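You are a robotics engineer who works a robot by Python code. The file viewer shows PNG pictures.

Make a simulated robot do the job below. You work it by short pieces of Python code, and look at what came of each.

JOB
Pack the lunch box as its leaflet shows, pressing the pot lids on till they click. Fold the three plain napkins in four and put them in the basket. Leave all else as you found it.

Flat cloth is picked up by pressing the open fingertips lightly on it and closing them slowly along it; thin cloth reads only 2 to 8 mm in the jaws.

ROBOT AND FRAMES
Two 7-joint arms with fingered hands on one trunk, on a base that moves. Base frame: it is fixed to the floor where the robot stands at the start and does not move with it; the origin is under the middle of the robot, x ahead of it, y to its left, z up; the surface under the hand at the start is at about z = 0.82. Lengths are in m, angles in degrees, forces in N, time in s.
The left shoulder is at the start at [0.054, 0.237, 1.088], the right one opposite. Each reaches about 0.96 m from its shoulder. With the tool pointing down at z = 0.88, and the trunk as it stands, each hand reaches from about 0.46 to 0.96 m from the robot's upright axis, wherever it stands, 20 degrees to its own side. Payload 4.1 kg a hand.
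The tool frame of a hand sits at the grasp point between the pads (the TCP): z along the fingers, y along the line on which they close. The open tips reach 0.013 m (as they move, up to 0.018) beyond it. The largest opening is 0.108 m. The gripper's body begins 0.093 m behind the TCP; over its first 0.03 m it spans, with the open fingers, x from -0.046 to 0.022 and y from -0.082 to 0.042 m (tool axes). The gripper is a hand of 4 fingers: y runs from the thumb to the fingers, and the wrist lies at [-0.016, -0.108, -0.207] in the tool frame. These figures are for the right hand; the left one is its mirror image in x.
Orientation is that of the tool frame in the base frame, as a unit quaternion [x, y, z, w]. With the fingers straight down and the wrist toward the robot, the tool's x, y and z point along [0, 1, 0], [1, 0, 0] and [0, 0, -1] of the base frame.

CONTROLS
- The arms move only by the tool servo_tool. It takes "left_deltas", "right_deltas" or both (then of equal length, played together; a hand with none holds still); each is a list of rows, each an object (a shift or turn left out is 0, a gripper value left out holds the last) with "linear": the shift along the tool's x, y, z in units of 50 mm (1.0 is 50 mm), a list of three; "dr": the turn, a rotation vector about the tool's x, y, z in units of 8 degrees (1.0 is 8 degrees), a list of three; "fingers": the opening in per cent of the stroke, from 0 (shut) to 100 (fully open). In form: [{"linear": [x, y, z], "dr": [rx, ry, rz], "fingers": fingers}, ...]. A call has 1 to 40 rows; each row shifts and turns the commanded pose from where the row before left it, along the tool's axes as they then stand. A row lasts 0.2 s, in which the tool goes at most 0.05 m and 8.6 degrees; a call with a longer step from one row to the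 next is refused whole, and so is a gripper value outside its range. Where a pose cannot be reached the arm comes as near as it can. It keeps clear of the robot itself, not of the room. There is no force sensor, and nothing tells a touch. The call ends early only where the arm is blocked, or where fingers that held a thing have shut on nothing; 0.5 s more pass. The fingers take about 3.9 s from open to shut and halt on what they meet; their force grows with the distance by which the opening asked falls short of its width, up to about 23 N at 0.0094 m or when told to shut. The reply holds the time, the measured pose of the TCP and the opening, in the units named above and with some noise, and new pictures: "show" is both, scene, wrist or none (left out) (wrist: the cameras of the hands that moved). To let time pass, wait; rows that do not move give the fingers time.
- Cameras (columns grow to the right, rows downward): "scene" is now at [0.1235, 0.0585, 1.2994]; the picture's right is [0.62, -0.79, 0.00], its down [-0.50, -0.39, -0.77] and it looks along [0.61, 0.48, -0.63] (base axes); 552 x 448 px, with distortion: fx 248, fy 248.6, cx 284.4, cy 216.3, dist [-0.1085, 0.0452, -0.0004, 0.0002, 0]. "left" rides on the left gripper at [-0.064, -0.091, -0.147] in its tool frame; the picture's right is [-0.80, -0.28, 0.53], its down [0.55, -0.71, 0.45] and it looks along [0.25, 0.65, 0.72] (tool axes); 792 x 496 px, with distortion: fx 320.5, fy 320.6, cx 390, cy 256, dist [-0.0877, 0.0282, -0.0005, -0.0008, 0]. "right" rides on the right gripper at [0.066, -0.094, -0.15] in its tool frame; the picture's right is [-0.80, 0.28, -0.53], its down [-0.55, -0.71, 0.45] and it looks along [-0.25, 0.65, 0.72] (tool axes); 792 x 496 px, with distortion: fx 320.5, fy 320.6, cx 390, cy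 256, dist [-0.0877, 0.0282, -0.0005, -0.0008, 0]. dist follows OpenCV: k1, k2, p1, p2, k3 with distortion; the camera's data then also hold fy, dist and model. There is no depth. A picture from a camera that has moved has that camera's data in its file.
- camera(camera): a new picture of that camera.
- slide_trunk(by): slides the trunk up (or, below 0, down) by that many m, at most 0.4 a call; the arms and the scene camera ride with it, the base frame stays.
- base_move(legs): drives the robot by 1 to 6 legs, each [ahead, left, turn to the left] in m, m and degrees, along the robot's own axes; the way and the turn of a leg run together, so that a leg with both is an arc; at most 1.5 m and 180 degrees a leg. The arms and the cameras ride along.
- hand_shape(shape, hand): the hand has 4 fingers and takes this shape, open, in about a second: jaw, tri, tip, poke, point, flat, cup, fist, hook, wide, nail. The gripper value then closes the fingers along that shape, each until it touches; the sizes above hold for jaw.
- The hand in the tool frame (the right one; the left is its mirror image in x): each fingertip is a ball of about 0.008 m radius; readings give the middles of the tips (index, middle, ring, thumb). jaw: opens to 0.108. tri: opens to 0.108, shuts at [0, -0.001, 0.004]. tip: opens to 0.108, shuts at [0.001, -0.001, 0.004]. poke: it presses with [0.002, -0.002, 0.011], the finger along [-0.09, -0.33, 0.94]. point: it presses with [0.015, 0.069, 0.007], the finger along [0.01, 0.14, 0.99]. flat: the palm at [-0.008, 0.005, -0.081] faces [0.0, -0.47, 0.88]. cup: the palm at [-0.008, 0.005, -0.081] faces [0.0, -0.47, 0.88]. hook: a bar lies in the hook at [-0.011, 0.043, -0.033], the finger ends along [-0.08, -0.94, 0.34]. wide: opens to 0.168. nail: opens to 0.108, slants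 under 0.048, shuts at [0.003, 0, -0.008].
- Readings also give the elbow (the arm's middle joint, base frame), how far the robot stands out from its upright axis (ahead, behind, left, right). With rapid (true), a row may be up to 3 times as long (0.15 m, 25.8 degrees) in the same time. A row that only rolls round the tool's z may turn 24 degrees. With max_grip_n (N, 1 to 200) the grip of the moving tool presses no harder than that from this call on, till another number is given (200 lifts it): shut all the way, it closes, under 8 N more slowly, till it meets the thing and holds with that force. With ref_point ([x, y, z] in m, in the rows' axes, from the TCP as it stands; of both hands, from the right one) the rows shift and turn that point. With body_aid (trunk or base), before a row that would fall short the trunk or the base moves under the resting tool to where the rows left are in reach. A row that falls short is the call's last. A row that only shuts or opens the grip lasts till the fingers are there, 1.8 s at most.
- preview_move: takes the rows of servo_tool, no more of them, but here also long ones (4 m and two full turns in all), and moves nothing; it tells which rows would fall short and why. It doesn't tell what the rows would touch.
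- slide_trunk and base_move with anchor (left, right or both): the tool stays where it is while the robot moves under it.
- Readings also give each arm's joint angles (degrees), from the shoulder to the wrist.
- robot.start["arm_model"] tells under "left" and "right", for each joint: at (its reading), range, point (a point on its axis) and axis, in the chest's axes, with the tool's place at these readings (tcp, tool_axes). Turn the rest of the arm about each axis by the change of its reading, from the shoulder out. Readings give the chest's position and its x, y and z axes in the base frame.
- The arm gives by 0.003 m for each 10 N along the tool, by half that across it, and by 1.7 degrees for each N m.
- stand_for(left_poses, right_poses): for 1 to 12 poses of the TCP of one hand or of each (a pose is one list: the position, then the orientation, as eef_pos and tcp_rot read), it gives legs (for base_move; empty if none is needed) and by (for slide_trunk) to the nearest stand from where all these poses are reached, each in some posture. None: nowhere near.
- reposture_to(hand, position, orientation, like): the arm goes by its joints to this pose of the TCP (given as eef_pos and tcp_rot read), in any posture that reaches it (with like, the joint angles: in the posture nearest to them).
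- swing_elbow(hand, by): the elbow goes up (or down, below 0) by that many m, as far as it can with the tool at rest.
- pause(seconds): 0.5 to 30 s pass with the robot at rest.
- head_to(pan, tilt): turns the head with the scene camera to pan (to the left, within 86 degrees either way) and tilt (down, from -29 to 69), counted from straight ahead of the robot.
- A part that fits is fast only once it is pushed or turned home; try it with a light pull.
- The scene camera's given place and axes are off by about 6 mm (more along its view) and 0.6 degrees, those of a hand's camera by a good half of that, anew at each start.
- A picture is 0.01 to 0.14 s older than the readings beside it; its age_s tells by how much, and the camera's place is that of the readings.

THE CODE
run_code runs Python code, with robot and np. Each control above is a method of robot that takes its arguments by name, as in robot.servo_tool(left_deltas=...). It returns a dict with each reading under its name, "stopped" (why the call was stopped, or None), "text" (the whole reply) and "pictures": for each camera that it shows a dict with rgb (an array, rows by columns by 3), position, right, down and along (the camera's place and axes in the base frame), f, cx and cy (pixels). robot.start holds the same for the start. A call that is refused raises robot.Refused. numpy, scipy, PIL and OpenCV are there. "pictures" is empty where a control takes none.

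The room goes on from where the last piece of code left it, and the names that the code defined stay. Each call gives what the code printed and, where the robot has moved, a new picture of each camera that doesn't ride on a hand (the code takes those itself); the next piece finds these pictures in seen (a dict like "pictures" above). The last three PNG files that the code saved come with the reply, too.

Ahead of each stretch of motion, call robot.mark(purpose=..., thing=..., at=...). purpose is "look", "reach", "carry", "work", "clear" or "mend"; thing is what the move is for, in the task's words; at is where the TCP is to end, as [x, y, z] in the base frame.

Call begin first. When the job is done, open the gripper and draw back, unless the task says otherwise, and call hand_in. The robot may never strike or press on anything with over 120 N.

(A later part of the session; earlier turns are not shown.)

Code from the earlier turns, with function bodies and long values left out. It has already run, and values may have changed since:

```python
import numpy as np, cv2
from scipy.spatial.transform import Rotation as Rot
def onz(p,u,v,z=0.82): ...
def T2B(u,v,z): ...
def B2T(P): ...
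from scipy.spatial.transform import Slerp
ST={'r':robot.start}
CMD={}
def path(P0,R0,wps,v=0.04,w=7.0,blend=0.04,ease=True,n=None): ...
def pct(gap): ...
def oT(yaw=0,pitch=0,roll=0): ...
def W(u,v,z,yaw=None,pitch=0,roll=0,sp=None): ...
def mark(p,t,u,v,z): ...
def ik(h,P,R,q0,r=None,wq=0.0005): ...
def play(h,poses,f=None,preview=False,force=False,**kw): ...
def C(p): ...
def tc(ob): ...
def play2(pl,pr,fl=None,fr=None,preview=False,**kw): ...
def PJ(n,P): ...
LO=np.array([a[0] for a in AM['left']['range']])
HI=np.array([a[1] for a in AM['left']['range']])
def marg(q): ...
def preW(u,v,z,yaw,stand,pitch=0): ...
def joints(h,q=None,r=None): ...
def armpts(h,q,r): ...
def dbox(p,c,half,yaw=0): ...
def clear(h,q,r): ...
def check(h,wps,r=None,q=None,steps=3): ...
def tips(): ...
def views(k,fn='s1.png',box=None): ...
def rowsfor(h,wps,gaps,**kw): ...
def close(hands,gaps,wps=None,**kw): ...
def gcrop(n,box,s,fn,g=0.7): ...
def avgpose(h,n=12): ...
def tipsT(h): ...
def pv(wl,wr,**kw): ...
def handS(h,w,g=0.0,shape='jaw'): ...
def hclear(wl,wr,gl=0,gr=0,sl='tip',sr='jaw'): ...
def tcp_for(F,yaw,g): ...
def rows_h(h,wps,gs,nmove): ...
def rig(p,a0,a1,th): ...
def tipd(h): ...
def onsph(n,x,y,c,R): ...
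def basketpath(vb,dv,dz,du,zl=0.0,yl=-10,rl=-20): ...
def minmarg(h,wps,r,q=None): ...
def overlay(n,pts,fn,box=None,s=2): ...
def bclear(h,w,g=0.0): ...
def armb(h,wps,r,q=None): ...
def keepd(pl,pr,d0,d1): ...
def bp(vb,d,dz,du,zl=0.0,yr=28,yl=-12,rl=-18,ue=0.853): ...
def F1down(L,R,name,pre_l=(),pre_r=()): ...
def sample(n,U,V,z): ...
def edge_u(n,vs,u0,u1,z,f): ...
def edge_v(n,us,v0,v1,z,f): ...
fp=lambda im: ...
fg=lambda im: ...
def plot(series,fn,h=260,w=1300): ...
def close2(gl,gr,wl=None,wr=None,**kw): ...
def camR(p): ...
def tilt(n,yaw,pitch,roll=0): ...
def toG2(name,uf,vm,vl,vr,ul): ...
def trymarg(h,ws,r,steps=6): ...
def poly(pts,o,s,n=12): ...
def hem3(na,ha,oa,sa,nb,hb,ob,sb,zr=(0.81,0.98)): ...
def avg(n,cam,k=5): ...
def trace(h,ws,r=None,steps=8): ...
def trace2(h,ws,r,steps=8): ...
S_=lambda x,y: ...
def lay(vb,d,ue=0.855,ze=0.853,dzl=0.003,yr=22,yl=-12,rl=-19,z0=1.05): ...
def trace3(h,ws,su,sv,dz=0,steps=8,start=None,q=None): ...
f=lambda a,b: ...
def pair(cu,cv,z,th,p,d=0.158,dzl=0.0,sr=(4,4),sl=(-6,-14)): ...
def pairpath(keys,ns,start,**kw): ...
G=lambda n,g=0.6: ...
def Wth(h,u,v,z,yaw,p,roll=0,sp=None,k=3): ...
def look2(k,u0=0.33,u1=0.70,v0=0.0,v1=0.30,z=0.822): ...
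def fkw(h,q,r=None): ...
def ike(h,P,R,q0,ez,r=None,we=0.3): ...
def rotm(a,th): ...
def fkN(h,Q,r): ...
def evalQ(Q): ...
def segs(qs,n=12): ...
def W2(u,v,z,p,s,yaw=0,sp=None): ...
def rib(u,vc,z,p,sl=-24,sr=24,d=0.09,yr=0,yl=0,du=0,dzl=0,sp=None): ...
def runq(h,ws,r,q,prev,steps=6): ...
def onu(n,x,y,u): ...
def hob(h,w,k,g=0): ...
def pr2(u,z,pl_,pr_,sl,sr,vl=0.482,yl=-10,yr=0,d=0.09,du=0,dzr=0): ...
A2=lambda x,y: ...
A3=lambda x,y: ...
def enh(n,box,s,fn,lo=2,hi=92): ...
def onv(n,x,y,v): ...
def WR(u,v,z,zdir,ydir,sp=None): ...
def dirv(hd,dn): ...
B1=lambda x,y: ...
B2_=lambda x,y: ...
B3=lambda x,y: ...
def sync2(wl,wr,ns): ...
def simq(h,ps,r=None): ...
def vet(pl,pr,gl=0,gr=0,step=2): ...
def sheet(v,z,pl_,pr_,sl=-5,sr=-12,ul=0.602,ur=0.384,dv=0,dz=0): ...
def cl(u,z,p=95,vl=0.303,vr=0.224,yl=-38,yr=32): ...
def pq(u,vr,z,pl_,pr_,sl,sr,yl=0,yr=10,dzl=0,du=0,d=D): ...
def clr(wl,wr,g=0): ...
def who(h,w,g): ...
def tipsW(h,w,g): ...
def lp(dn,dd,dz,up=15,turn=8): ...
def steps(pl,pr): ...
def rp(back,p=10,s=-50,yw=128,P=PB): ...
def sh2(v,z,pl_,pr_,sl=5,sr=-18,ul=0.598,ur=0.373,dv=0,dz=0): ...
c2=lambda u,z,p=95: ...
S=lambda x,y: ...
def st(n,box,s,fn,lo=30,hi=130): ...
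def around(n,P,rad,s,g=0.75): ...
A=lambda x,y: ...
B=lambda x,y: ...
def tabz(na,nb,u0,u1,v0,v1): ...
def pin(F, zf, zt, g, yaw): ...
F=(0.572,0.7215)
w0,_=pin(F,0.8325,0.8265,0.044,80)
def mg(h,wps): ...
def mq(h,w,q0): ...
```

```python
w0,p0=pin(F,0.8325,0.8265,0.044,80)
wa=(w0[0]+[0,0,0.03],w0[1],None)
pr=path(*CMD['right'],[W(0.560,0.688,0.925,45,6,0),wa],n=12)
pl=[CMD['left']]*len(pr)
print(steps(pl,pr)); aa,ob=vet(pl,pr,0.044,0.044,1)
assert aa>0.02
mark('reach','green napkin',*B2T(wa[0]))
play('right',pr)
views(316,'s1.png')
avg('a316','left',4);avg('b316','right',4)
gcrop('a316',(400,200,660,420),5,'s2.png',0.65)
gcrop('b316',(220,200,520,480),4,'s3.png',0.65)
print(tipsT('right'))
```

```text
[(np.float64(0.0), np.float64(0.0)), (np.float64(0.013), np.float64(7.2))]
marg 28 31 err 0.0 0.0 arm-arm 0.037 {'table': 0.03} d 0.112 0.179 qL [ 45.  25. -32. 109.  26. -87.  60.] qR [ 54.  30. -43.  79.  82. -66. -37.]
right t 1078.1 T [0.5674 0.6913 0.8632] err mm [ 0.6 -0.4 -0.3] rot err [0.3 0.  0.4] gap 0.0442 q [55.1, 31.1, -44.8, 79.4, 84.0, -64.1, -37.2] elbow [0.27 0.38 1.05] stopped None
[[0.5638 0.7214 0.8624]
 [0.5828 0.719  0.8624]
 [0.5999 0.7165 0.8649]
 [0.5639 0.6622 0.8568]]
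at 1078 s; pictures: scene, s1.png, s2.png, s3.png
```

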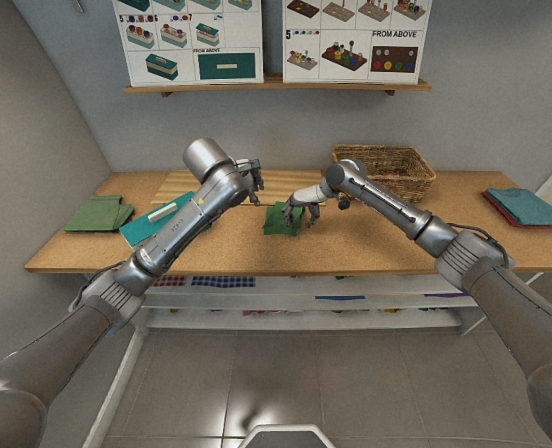

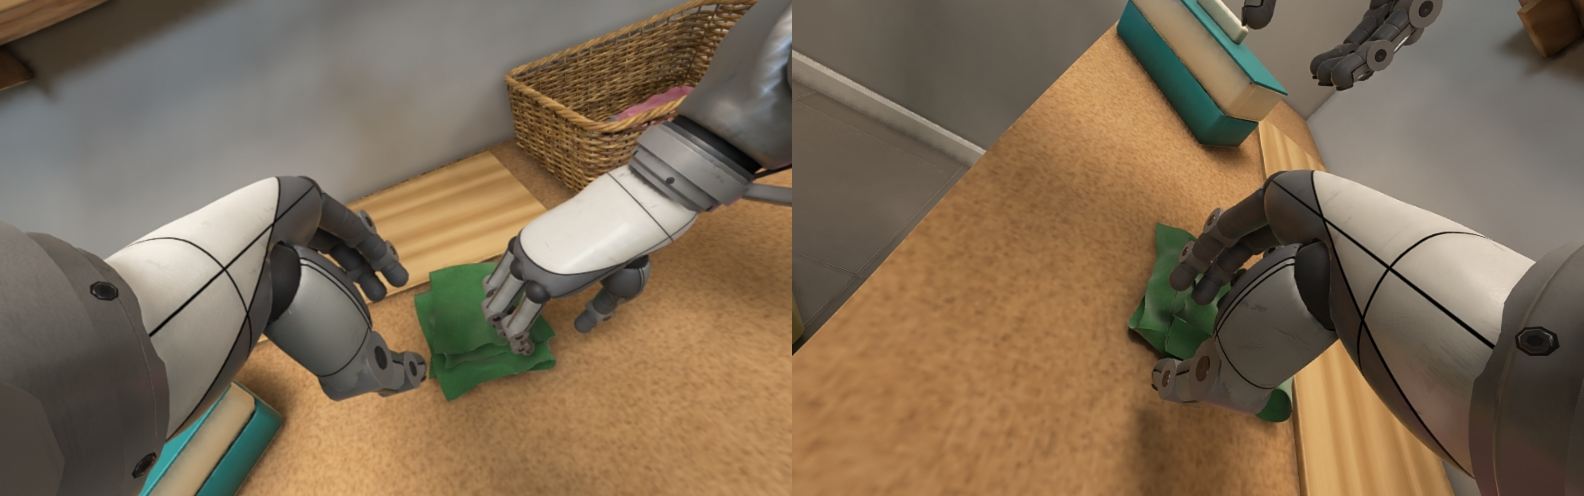

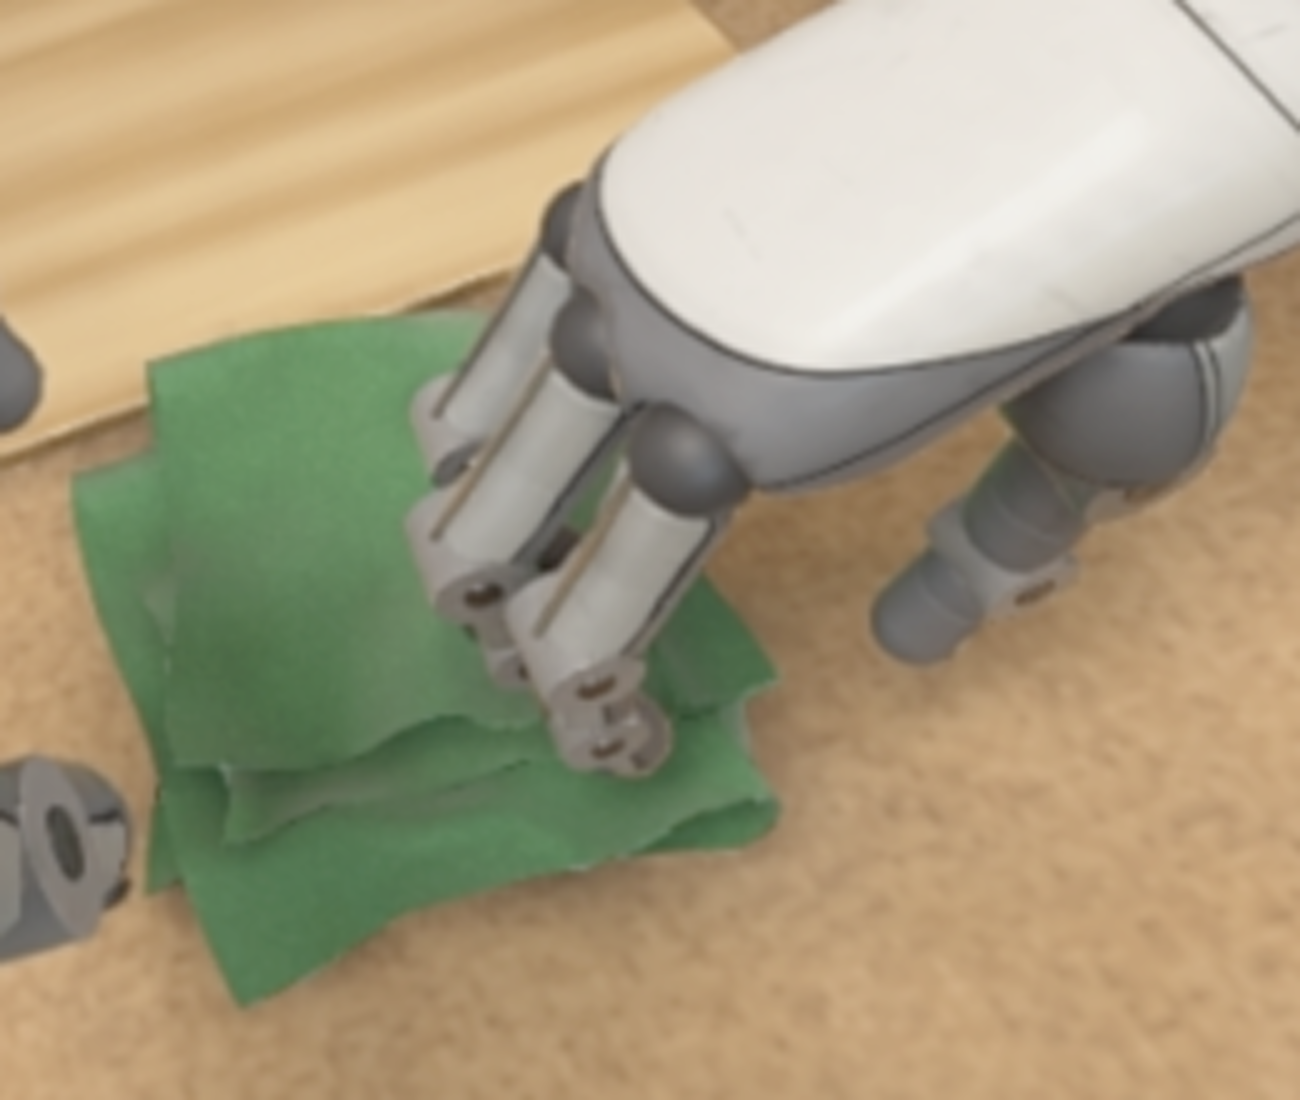

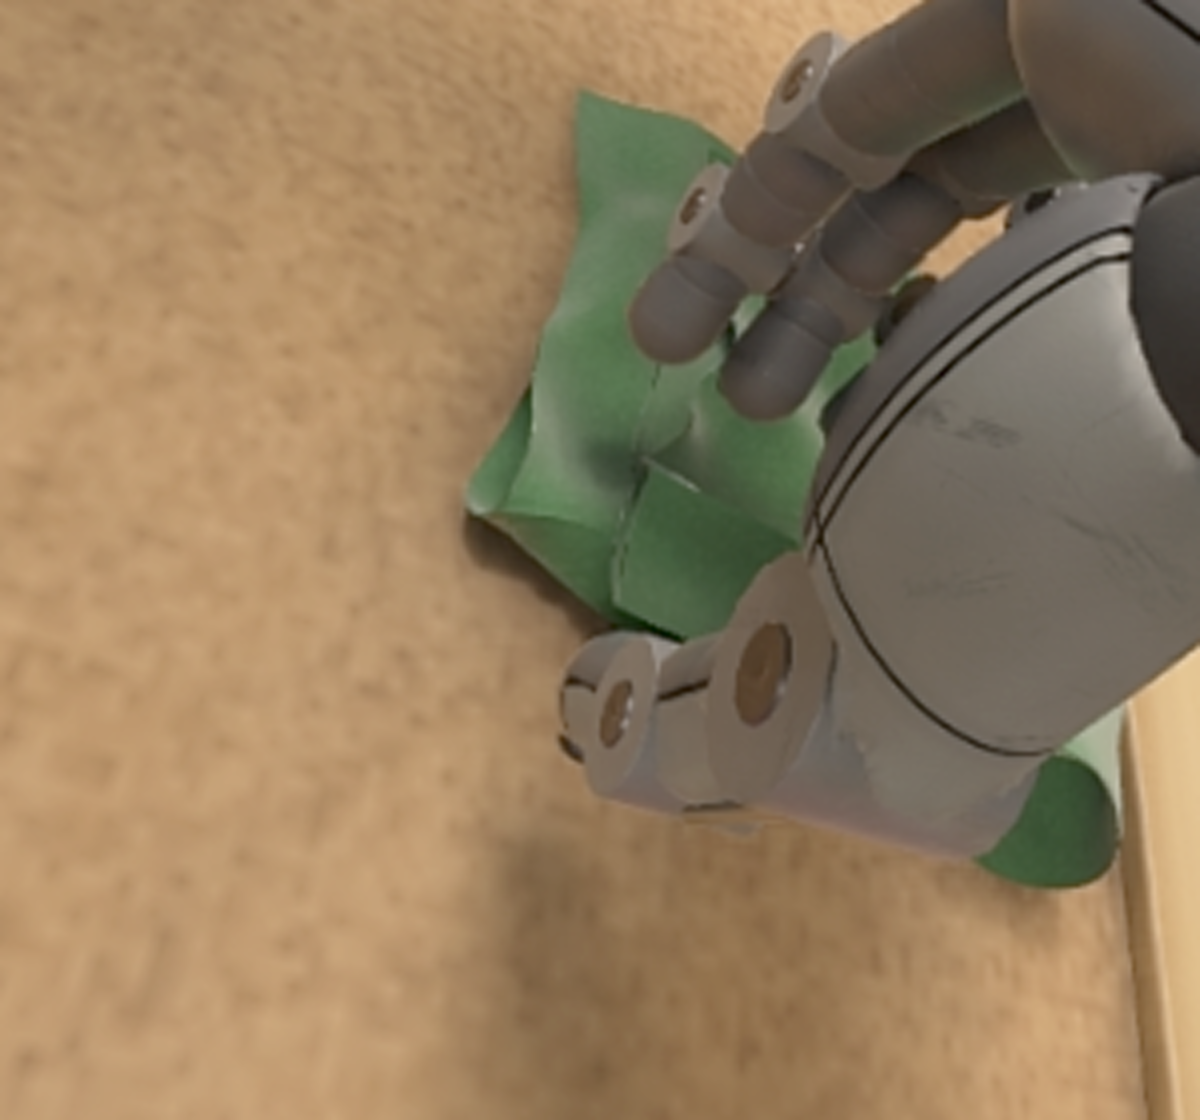

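```python
A=lambda x,y:('a316',400+(x+.5)/5-.5,200+(y+.5)/5-.5)
B=lambda x,y:('b316',220+(x+.5)/4-.5,200+(y+.5)/4-.5)
for nm,a,b in [('bot fold',(777,808),(478,513)),('top fold',(778,680),(612,603)),('IB',(243,1007),(582,90)),('cross',(625,860),(530,385)),('IT',(228,843),(710,150))]:
    print(nm,end=' '); tc([A(*a),B(*b)])
for z in (0.862,0.8325):
    print(PJ('b316',[0.5638,0.7214,z]),PJ('a316',[0.5638,0.7214,z]))
```

```text
bot fold [0.5498 0.6934 0.8323] [array([0.3, 0.7]), array([1.1, 0.3])]
top fold [0.5694 0.6821 0.8416] [array([0.1, 0.4]), array([0.6, 0.2])]
IB [0.5558 0.8024 0.8227] [array([0. , 0.1]), array([0.1, 0. ])]
cross [0.5547 0.7226 0.8272] [array([-0.3, -0.7]), array([-1. , -0.3])]
IT [0.5836 0.7934 0.8329] [array([0.2, 0.5]), array([0.6, 0.2])]
[[390.39092931 278.01896048]] [[521.25763721 346.35288785]]
[[366.1869027  298.72340419]] [[520.86854152 360.03466   ]]
at 1078 s; pictures: none, as the robot has not moved
```

```python
F=(0.5725,0.7225)
w0,_=pin(F,0.8325,0.8275,0.044,80)
mark('reach','green napkin',*B2T(w0[0]))
P0=CMD['right']
down=[(w0[0]+[0,0,dz],w0[1]) for dz in (0.018,0.009,0.003,0,0)]
gs=[0.040,0.036,0.032,0.028,0.024,0.020,0.016,0.012,0.008,0.004,0,0,0]
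cl_=[]
for g_ in gs:
    ge=max(g_,0.003); w,p=pin(F,np.interp(ge,[0.003,0.044],[0.8345,0.8325]),0.8275,ge,80); cl_.append((w[0],w[1]))
play('right',down+cl_,[pct(0.044)]*5+[pct(x) for x in gs],max_grip_n=15)
print(tipd('right'))
views(317,'s1.png')
avg('a317','left',4);avg('b317','right',4)
gcrop('a317',(400,200,660,420),5,'s2.png',0.65)
gcrop('b317',(220,180,520,460),4,'s3.png',0.65)
```

```text
right t 1082.9 T [0.5713 0.712  0.8348] err mm [ 0.6 -0.3 -0.1] rot err [ 0.2  0.  -0.1] gap 0.0089 q [48.6, 27.5, -37.5, 74.4, 91.8, -57.2, -51.4] elbow [0.24 0.39 1.  ] stopped None
(array([[0.5641, 0.7252, 0.8346],
       [0.583 , 0.7212, 0.8355],
       [0.5993, 0.7153, 0.8369],
       [0.5695, 0.71  , 0.8341]]), array([0.0161, 0.0176]))
at 1083 s; pictures: scene, s1.png, s2.png, s3.png
```

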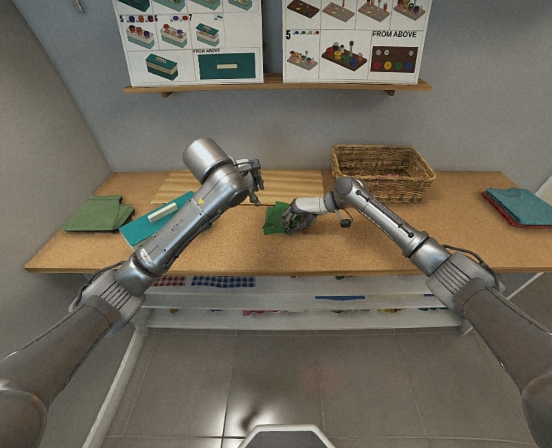

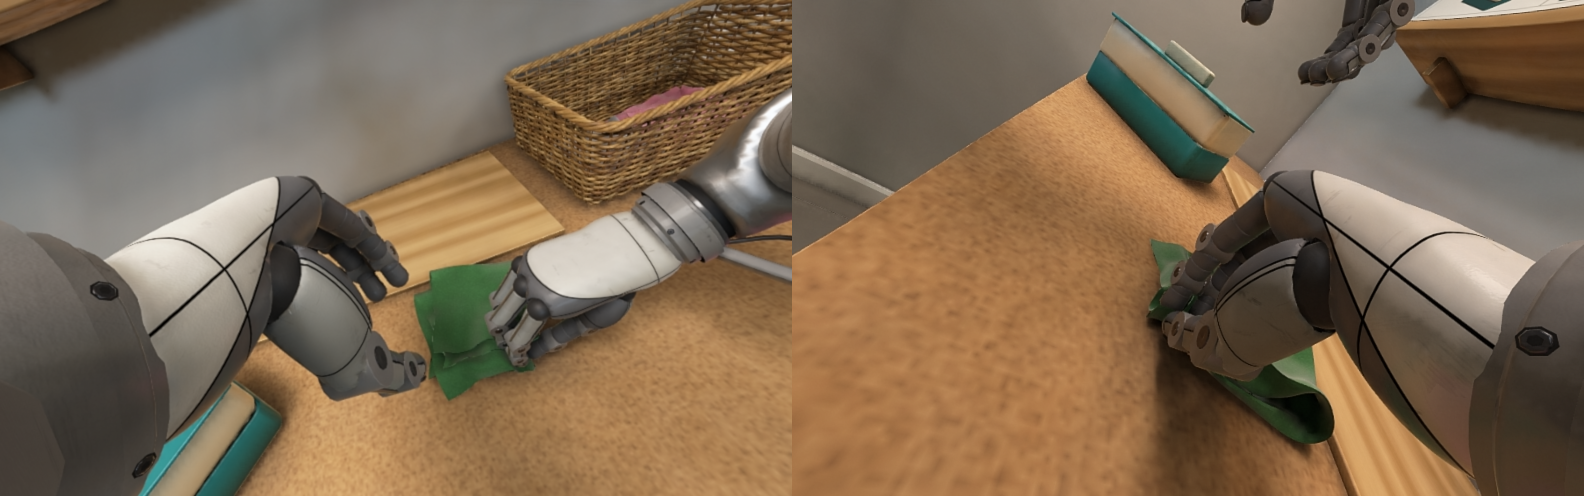

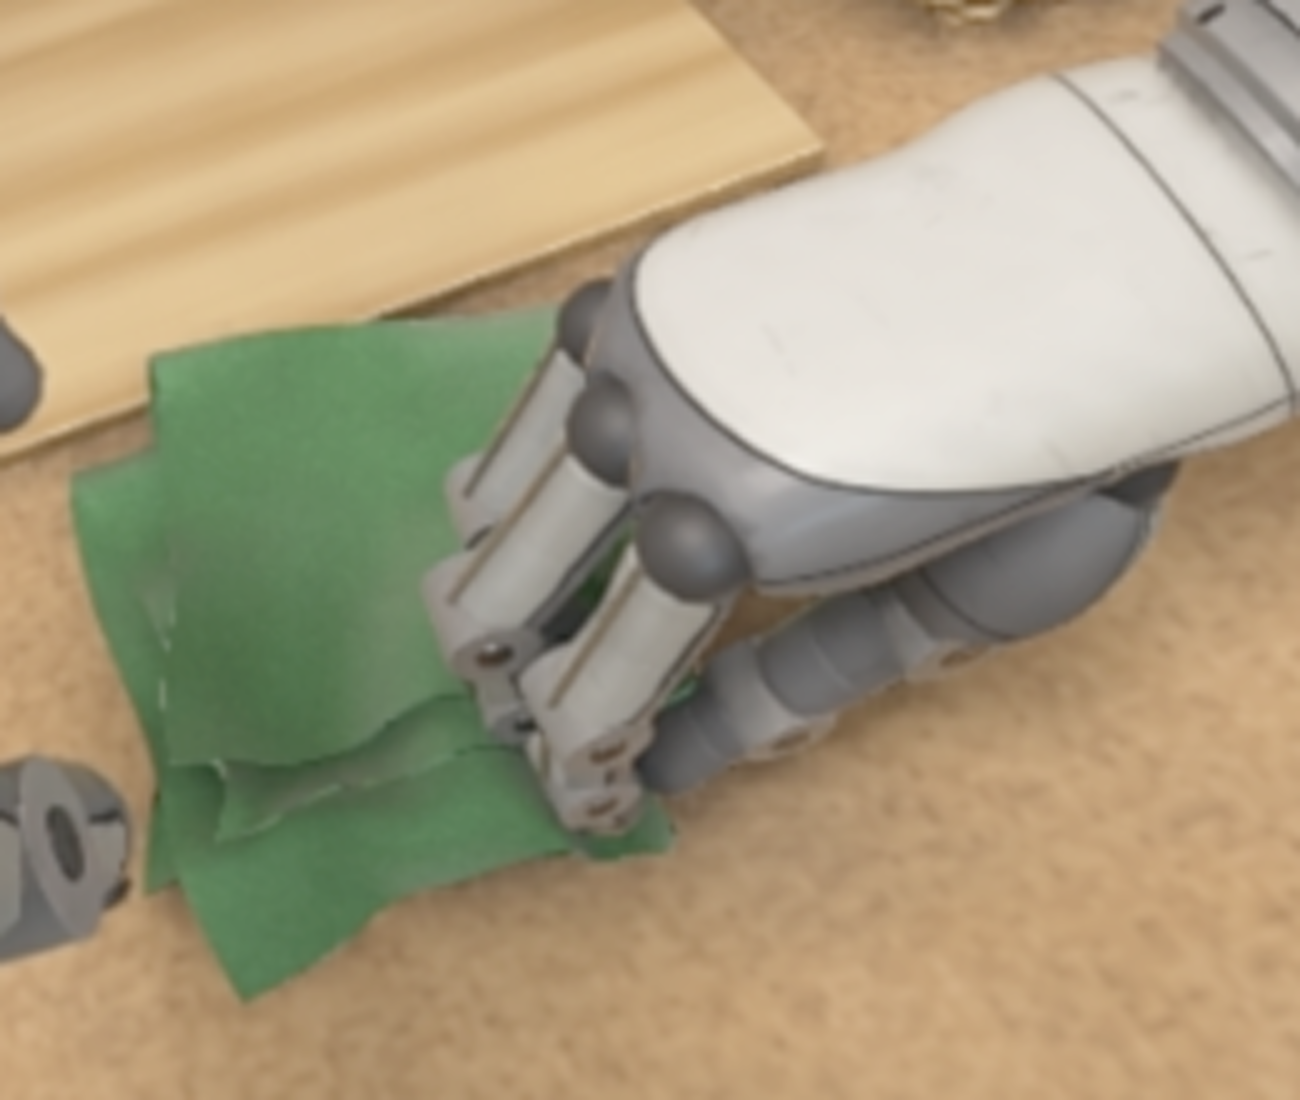

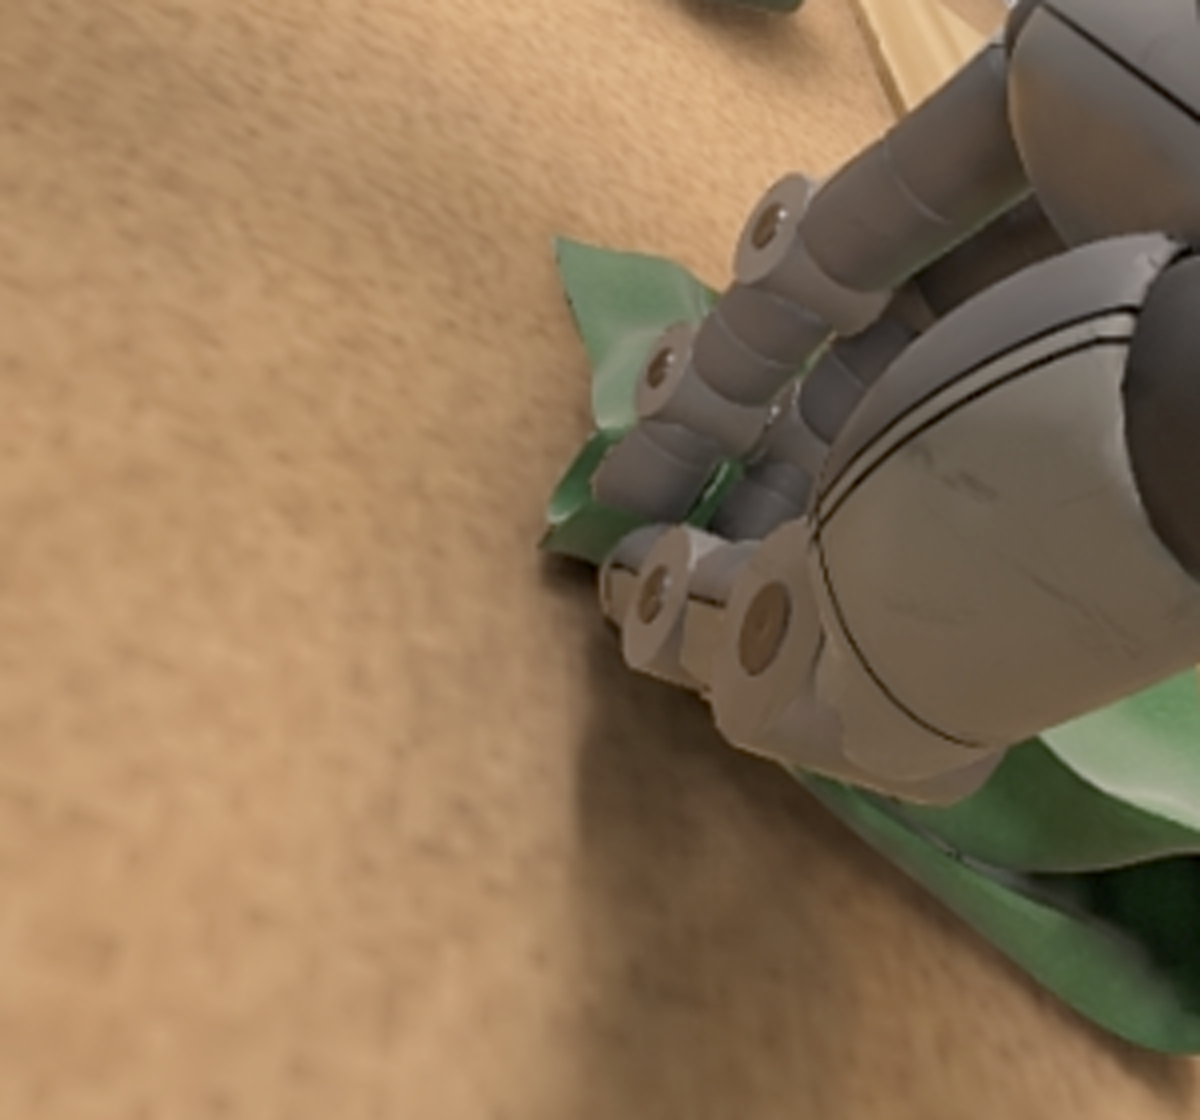

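```python
P,R=CMD['right']; T0=B2T(P)
ps=[(T2B(*(T0+np.array(d))),R) for d in ((-0.002,-0.002,0.004),(-0.008,-0.008,0.007),(-0.017,-0.018,0.008))]
mark('work','green napkin',*(T0+[-0.017,-0.018,0.008]))
play('right',ps)
print(tipd('right'))
views(318,'s1.png')
avg('a318','left',4);avg('b318','right',4)
gcrop('a318',(400,200,660,420),5,'s2.png',0.65)
gcrop('b318',(220,180,520,460),4,'s3.png',0.65)
```

```text
right t 1084.0 T [0.5541 0.6946 0.8421] err mm [ 0.4  0.2 -0.8] rot err [ 0.2  0.  -0.1] gap 0.0088 q [46.5, 31.5, -38.3, 80.8, 92.4, -56.4, -48.6] elbow [0.23 0.36 1.  ] stopped None
(array([[0.5477, 0.708 , 0.842 ],
       [0.5658, 0.7038, 0.8428],
       [0.5821, 0.6978, 0.8442],
       [0.5523, 0.6925, 0.8414]]), array([0.0162, 0.0177]))
at 1084 s; pictures: scene, s1.png, s2.png, s3.png
```

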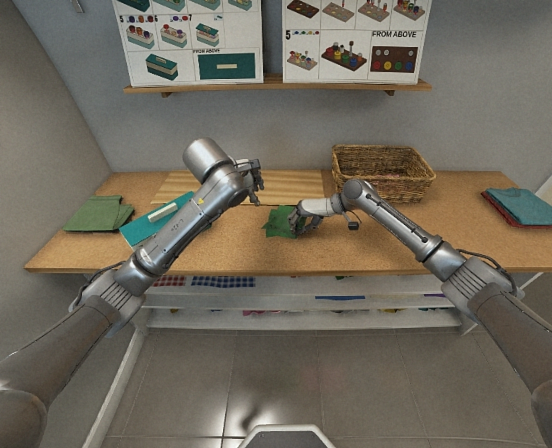

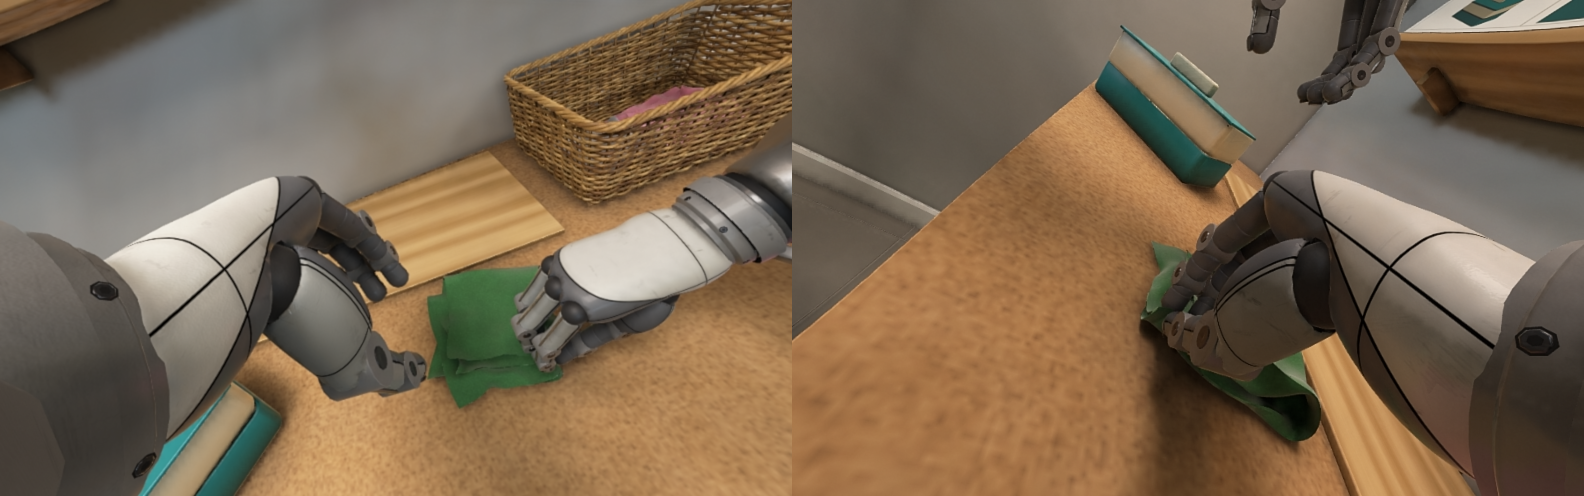

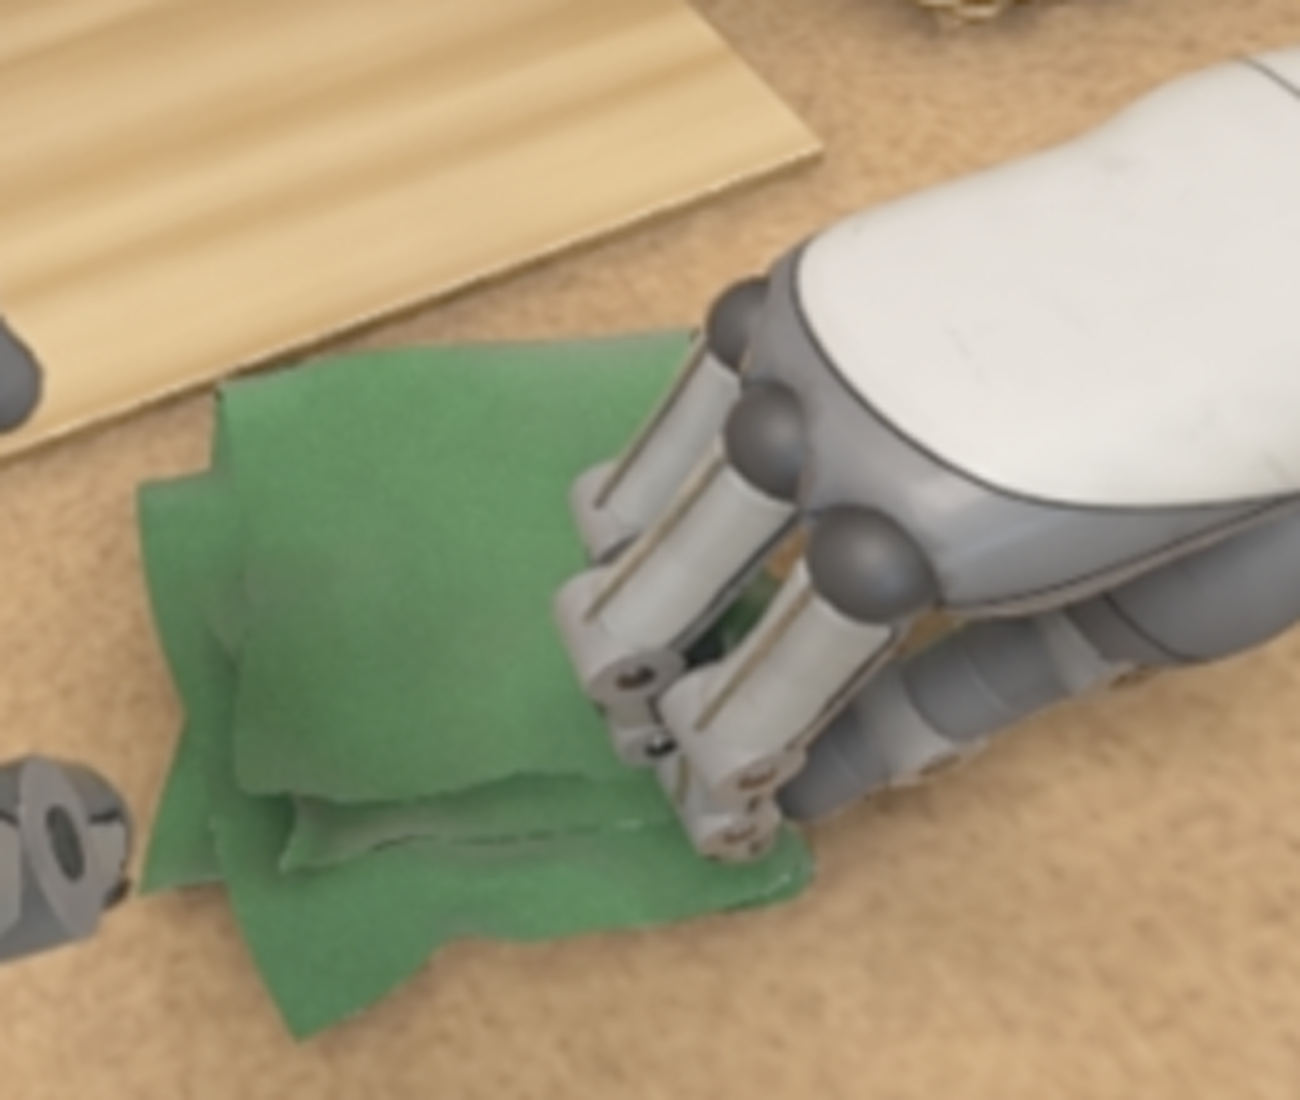

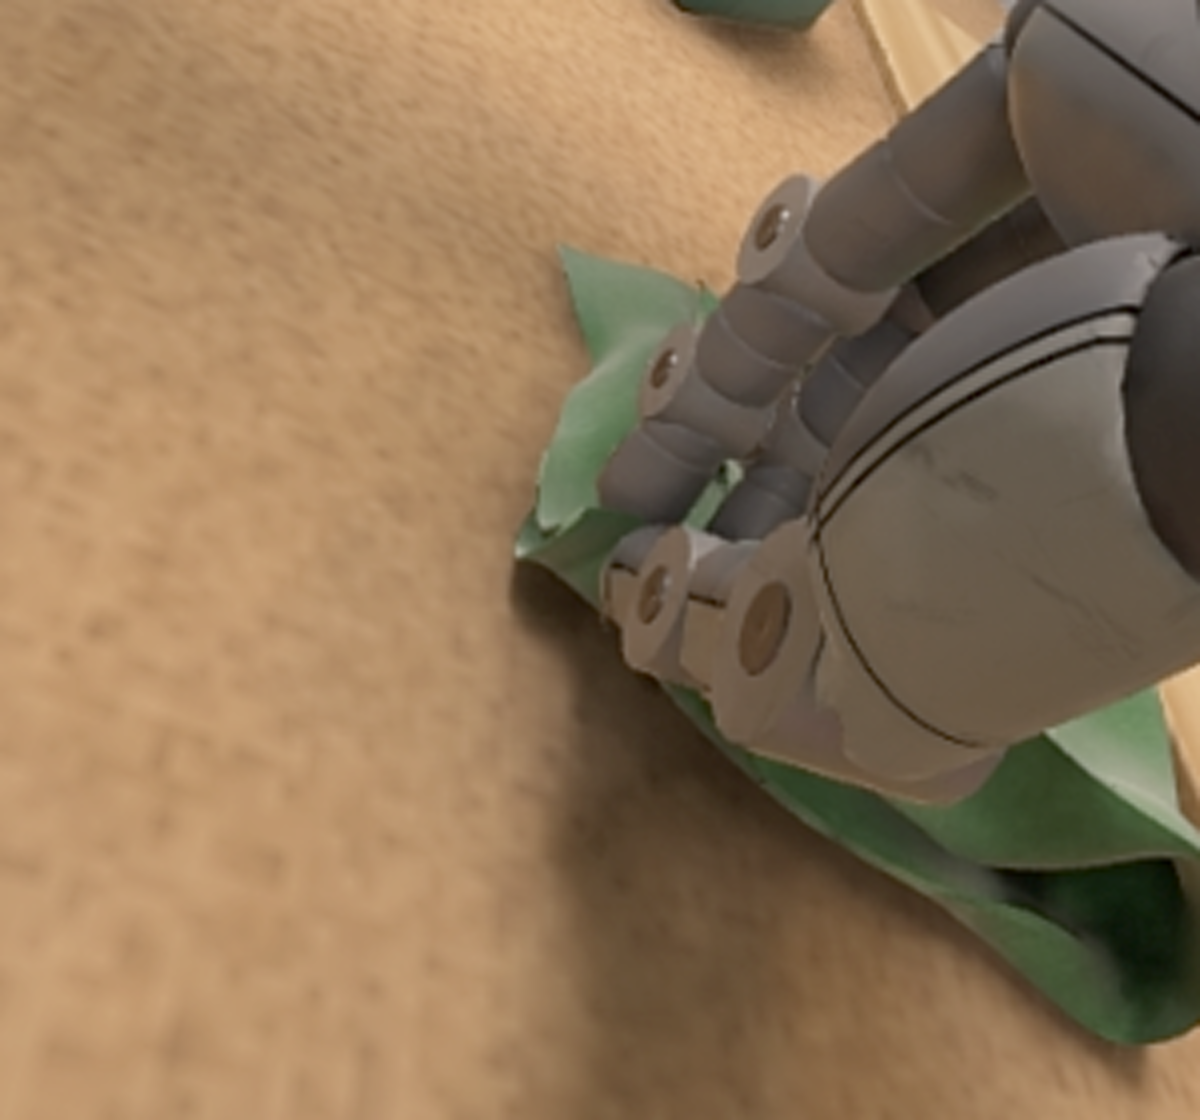

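```python
ps=[(T2B(*(T0+np.array(d))),R) for d in ((-0.024,-0.025,0.008),(-0.032,-0.033,0.007),(-0.039,-0.040,0.007))]
mark('work','green napkin',*(T0+[-0.039,-0.040,0.007]))
play('right',ps)
print(tipd('right'))
views(319,'s1.png')
avg('a319','left',4);avg('b319','right',4)
gcrop('a319',(400,220,680,440),4.5,'s2.png',0.65)
gcrop('b319',(220,180,540,460),4,'s3.png',0.65)
```

```text
right t 1085.1 T [0.5316 0.6726 0.8409] err mm [-0.1  0.3 -1. ] rot err [ 0.2  0.  -0.1] gap 0.0088 q [42.9, 35.1, -37.4, 87.0, 92.2, -56.2, -47.1] elbow [0.21 0.33 1.  ] stopped None
(array([[0.5252, 0.6861, 0.8408],
       [0.5433, 0.6818, 0.8416],
       [0.5596, 0.6759, 0.843 ],
       [0.5298, 0.6706, 0.8402]]), array([0.0162, 0.0176]))
at 1085 s; pictures: scene, s1.png, s2.png, s3.png
```

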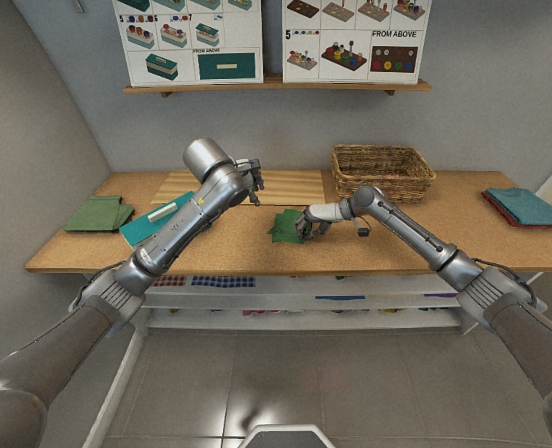

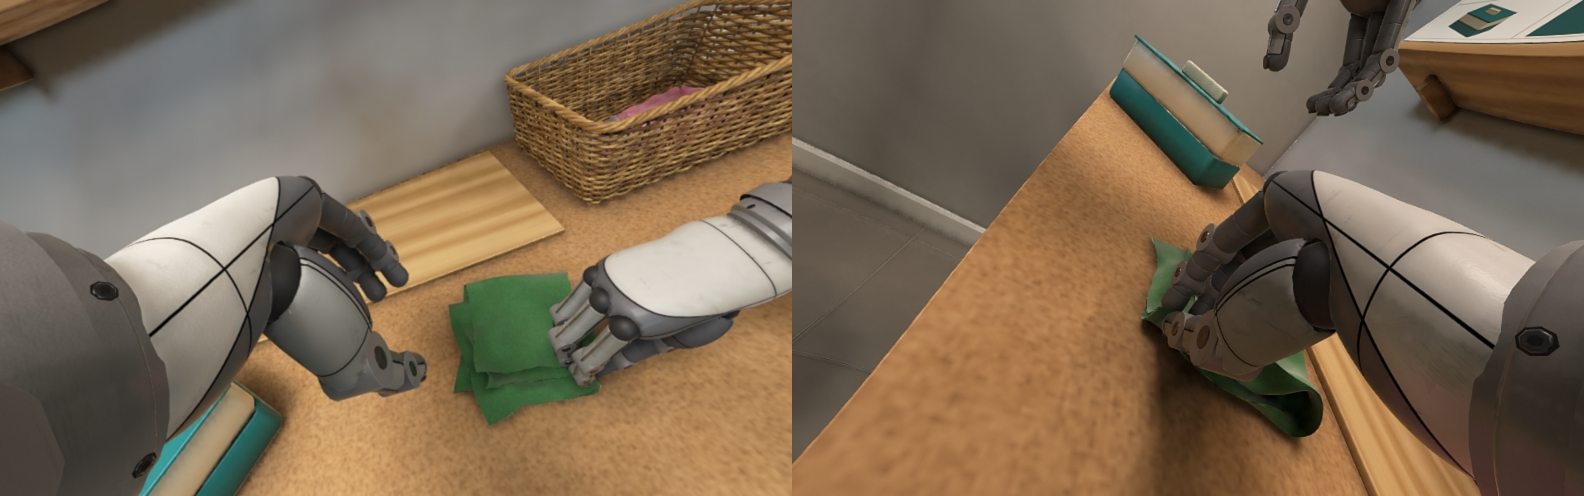

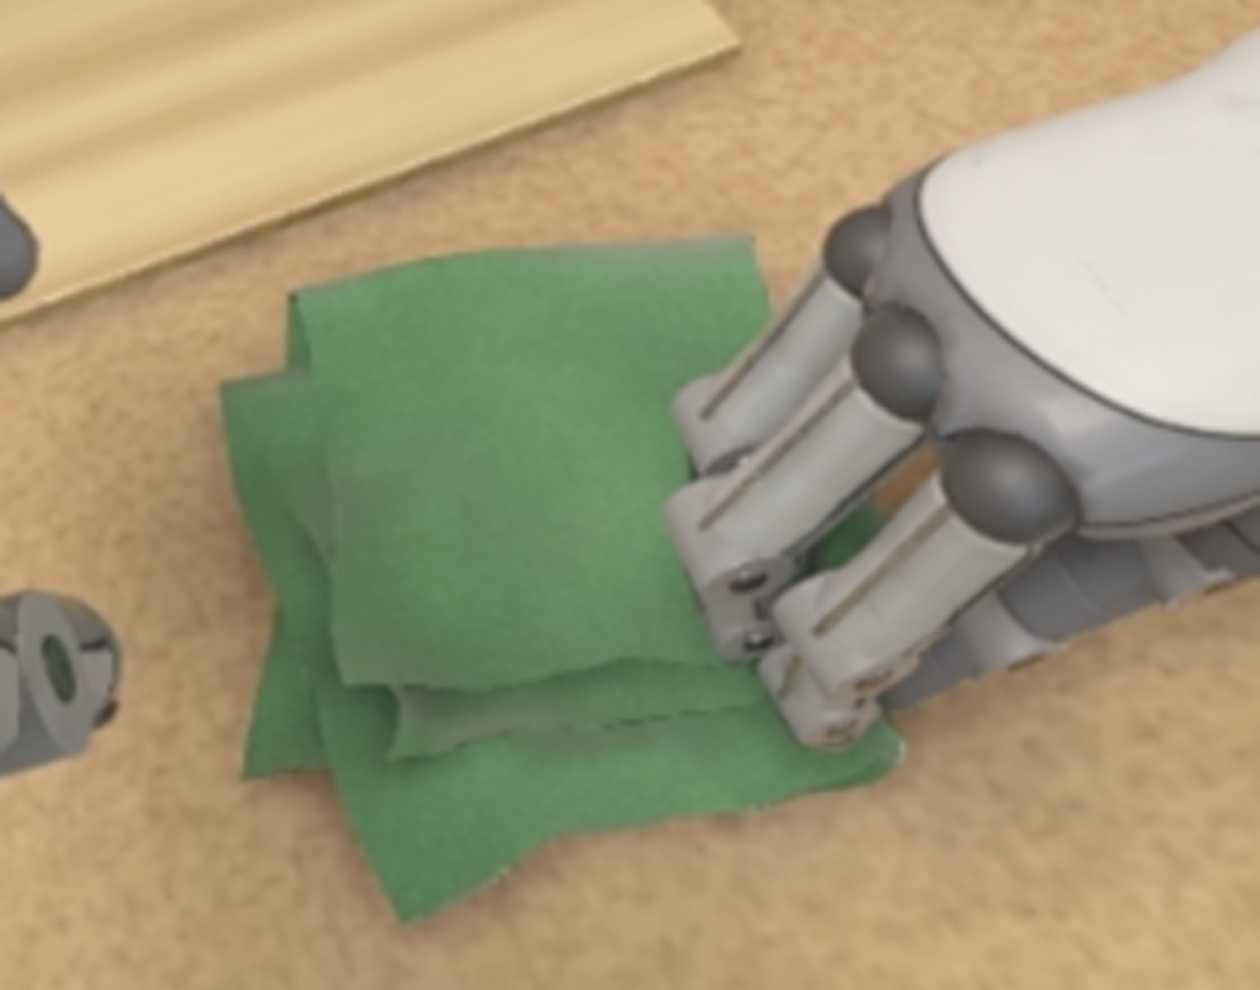

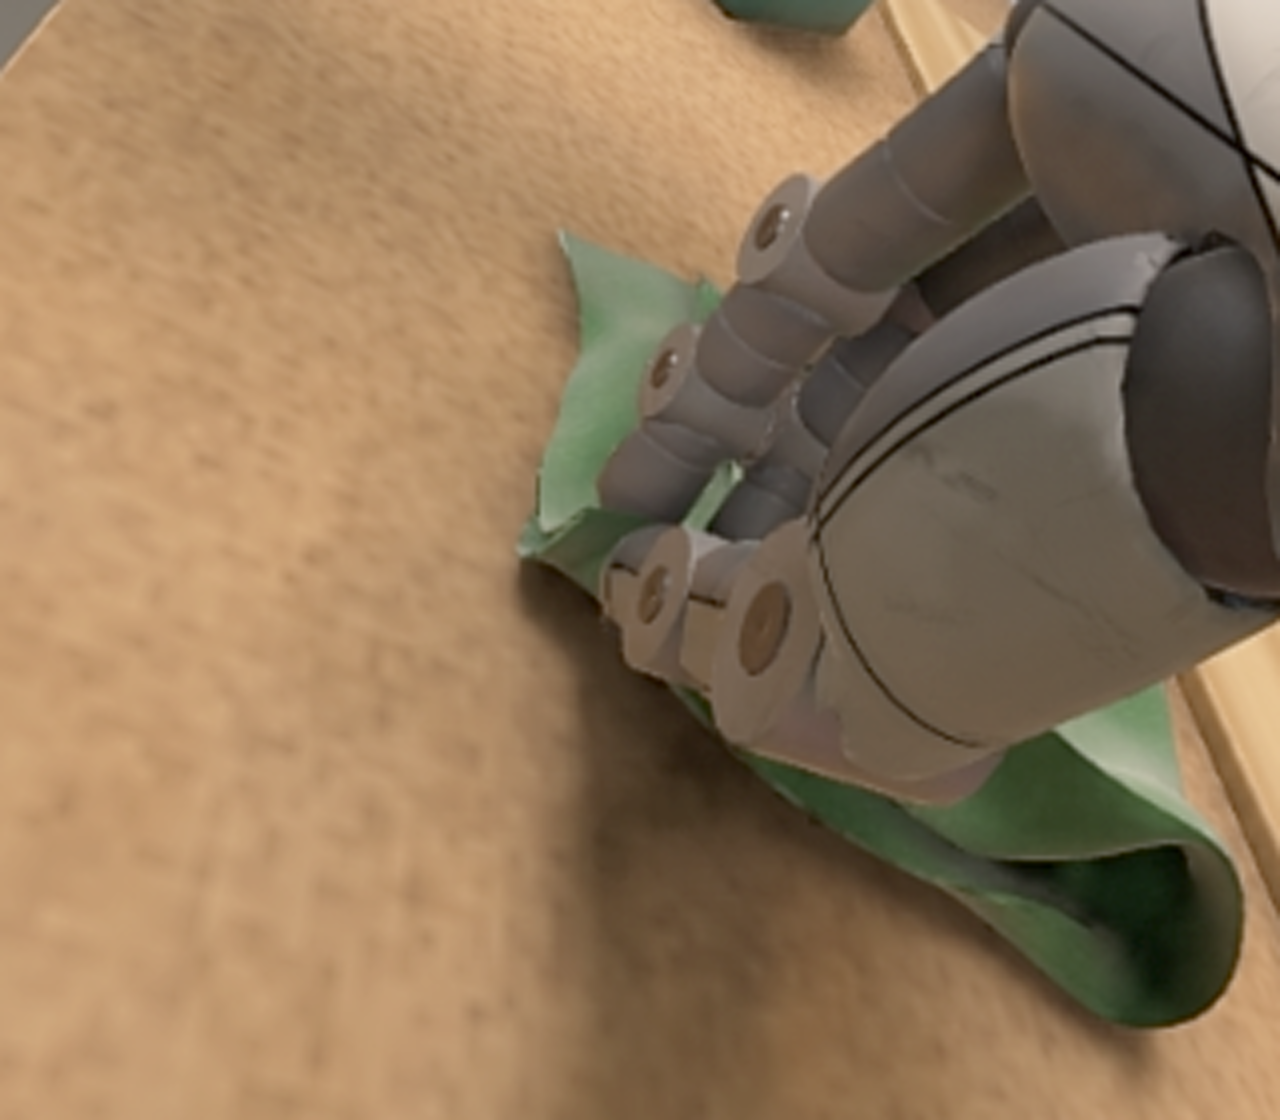

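```python
A2=lambda x,y:(400+(x+.5)/4.5-.5,220+(y+.5)/4.5-.5)
for nm,a,z in [('OT',(343,684),0.835),('IT',(390,758),0.833),('IB',(403,922),0.823),('OB',(243,778),0.820),('botfold',(905,755),0.835),('IThem r',(740,708),0.832),('spine oL',(292,295),0.843),('spine iL',(220,383),0.825),('spine R',(752,235),0.85)]:
    print(nm,onz(C('a319'),*A2(*a),z).round(3))
```

```text
OT [0.568 0.766 0.835]
IT [0.551 0.764 0.833]
IB [0.522 0.774 0.823]
OB [0.563 0.794 0.82 ]
botfold [0.514 0.672 0.835]
IThem r [0.534 0.694 0.832]
spine oL [0.665 0.737 0.843]
spine iL [0.66  0.762 0.825]
spine R [0.626 0.633 0.85 ]
at 1085 s; pictures: none, as the robot has not moved
```

```python
wr=[W(0.46,0.629,0.8415,75,22),W(0.379,0.585,0.839,70,24)]
wl=[W(0.515,0.785,0.975,-10,5,0),W(0.475,0.735,0.925,-25,3,0)]
pl,pr=sync2(wl,wr,[6,7])
print(steps(pl,pr)); aa,ob=vet(pl,pr,0.069,0.0,1)
assert aa>0.015
g=[pct(x) for x in np.linspace(0.046,0.069,13)]
mark('work','green napkin',0.379,0.585,0.839)
play2(pl,pr,g,None)
print(tipd('right'))
views(320,'s1.png')
avg('a320','left',4);avg('b320','right',4);avg('s320','scene',4)
gcrop('a320',(340,220,700,496),3.5,'s2.png',0.65)
gcrop('s320',(260,210,380,310),8,'s3.png',0.65)
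```

```text
[(np.float64(0.013), np.float64(3.4)), (np.float64(0.014), np.float64(0.9))]
marg 20 22 err 0.0 0.0 arm-arm 0.131 {'table': 0.007} d 0.198 0.213 qL [ 46.  23. -48. 113.  26. -87.  46.] qR [ 16.  52. -30. 122.  80. -44. -30.]
left t 1089.0 T [0.4753 0.7344 0.925 ] err mm [ 0.3 -0.6  0. ] rot err [-0.1 -0.3  0.1] gap 0.0694 q [45.6, 23.0, -48.1, 113.1, 25.0, -87.4, 45.3] elbow [0.22 1.07 0.97] stopped None
right t 1089.0 T [0.379  0.5842 0.8383] err mm [-0.  -0.8 -0.7] rot err [0.1 0.1 0.2] gap 0.0088 q [15.7, 52.5, -30.2, 121.8, 81.3, -43.5, -31.4] elbow [0.05 0.21 0.98] stopped None
(array([[0.3749, 0.5986, 0.8389],
       [0.3917, 0.5907, 0.8392],
       [0.4071, 0.5825, 0.8408],
       [0.3769, 0.5826, 0.8375]]), array([0.0162, 0.017 ]))
at 1089 s; pictures: scene, s1.png, s2.png, s3.png
```

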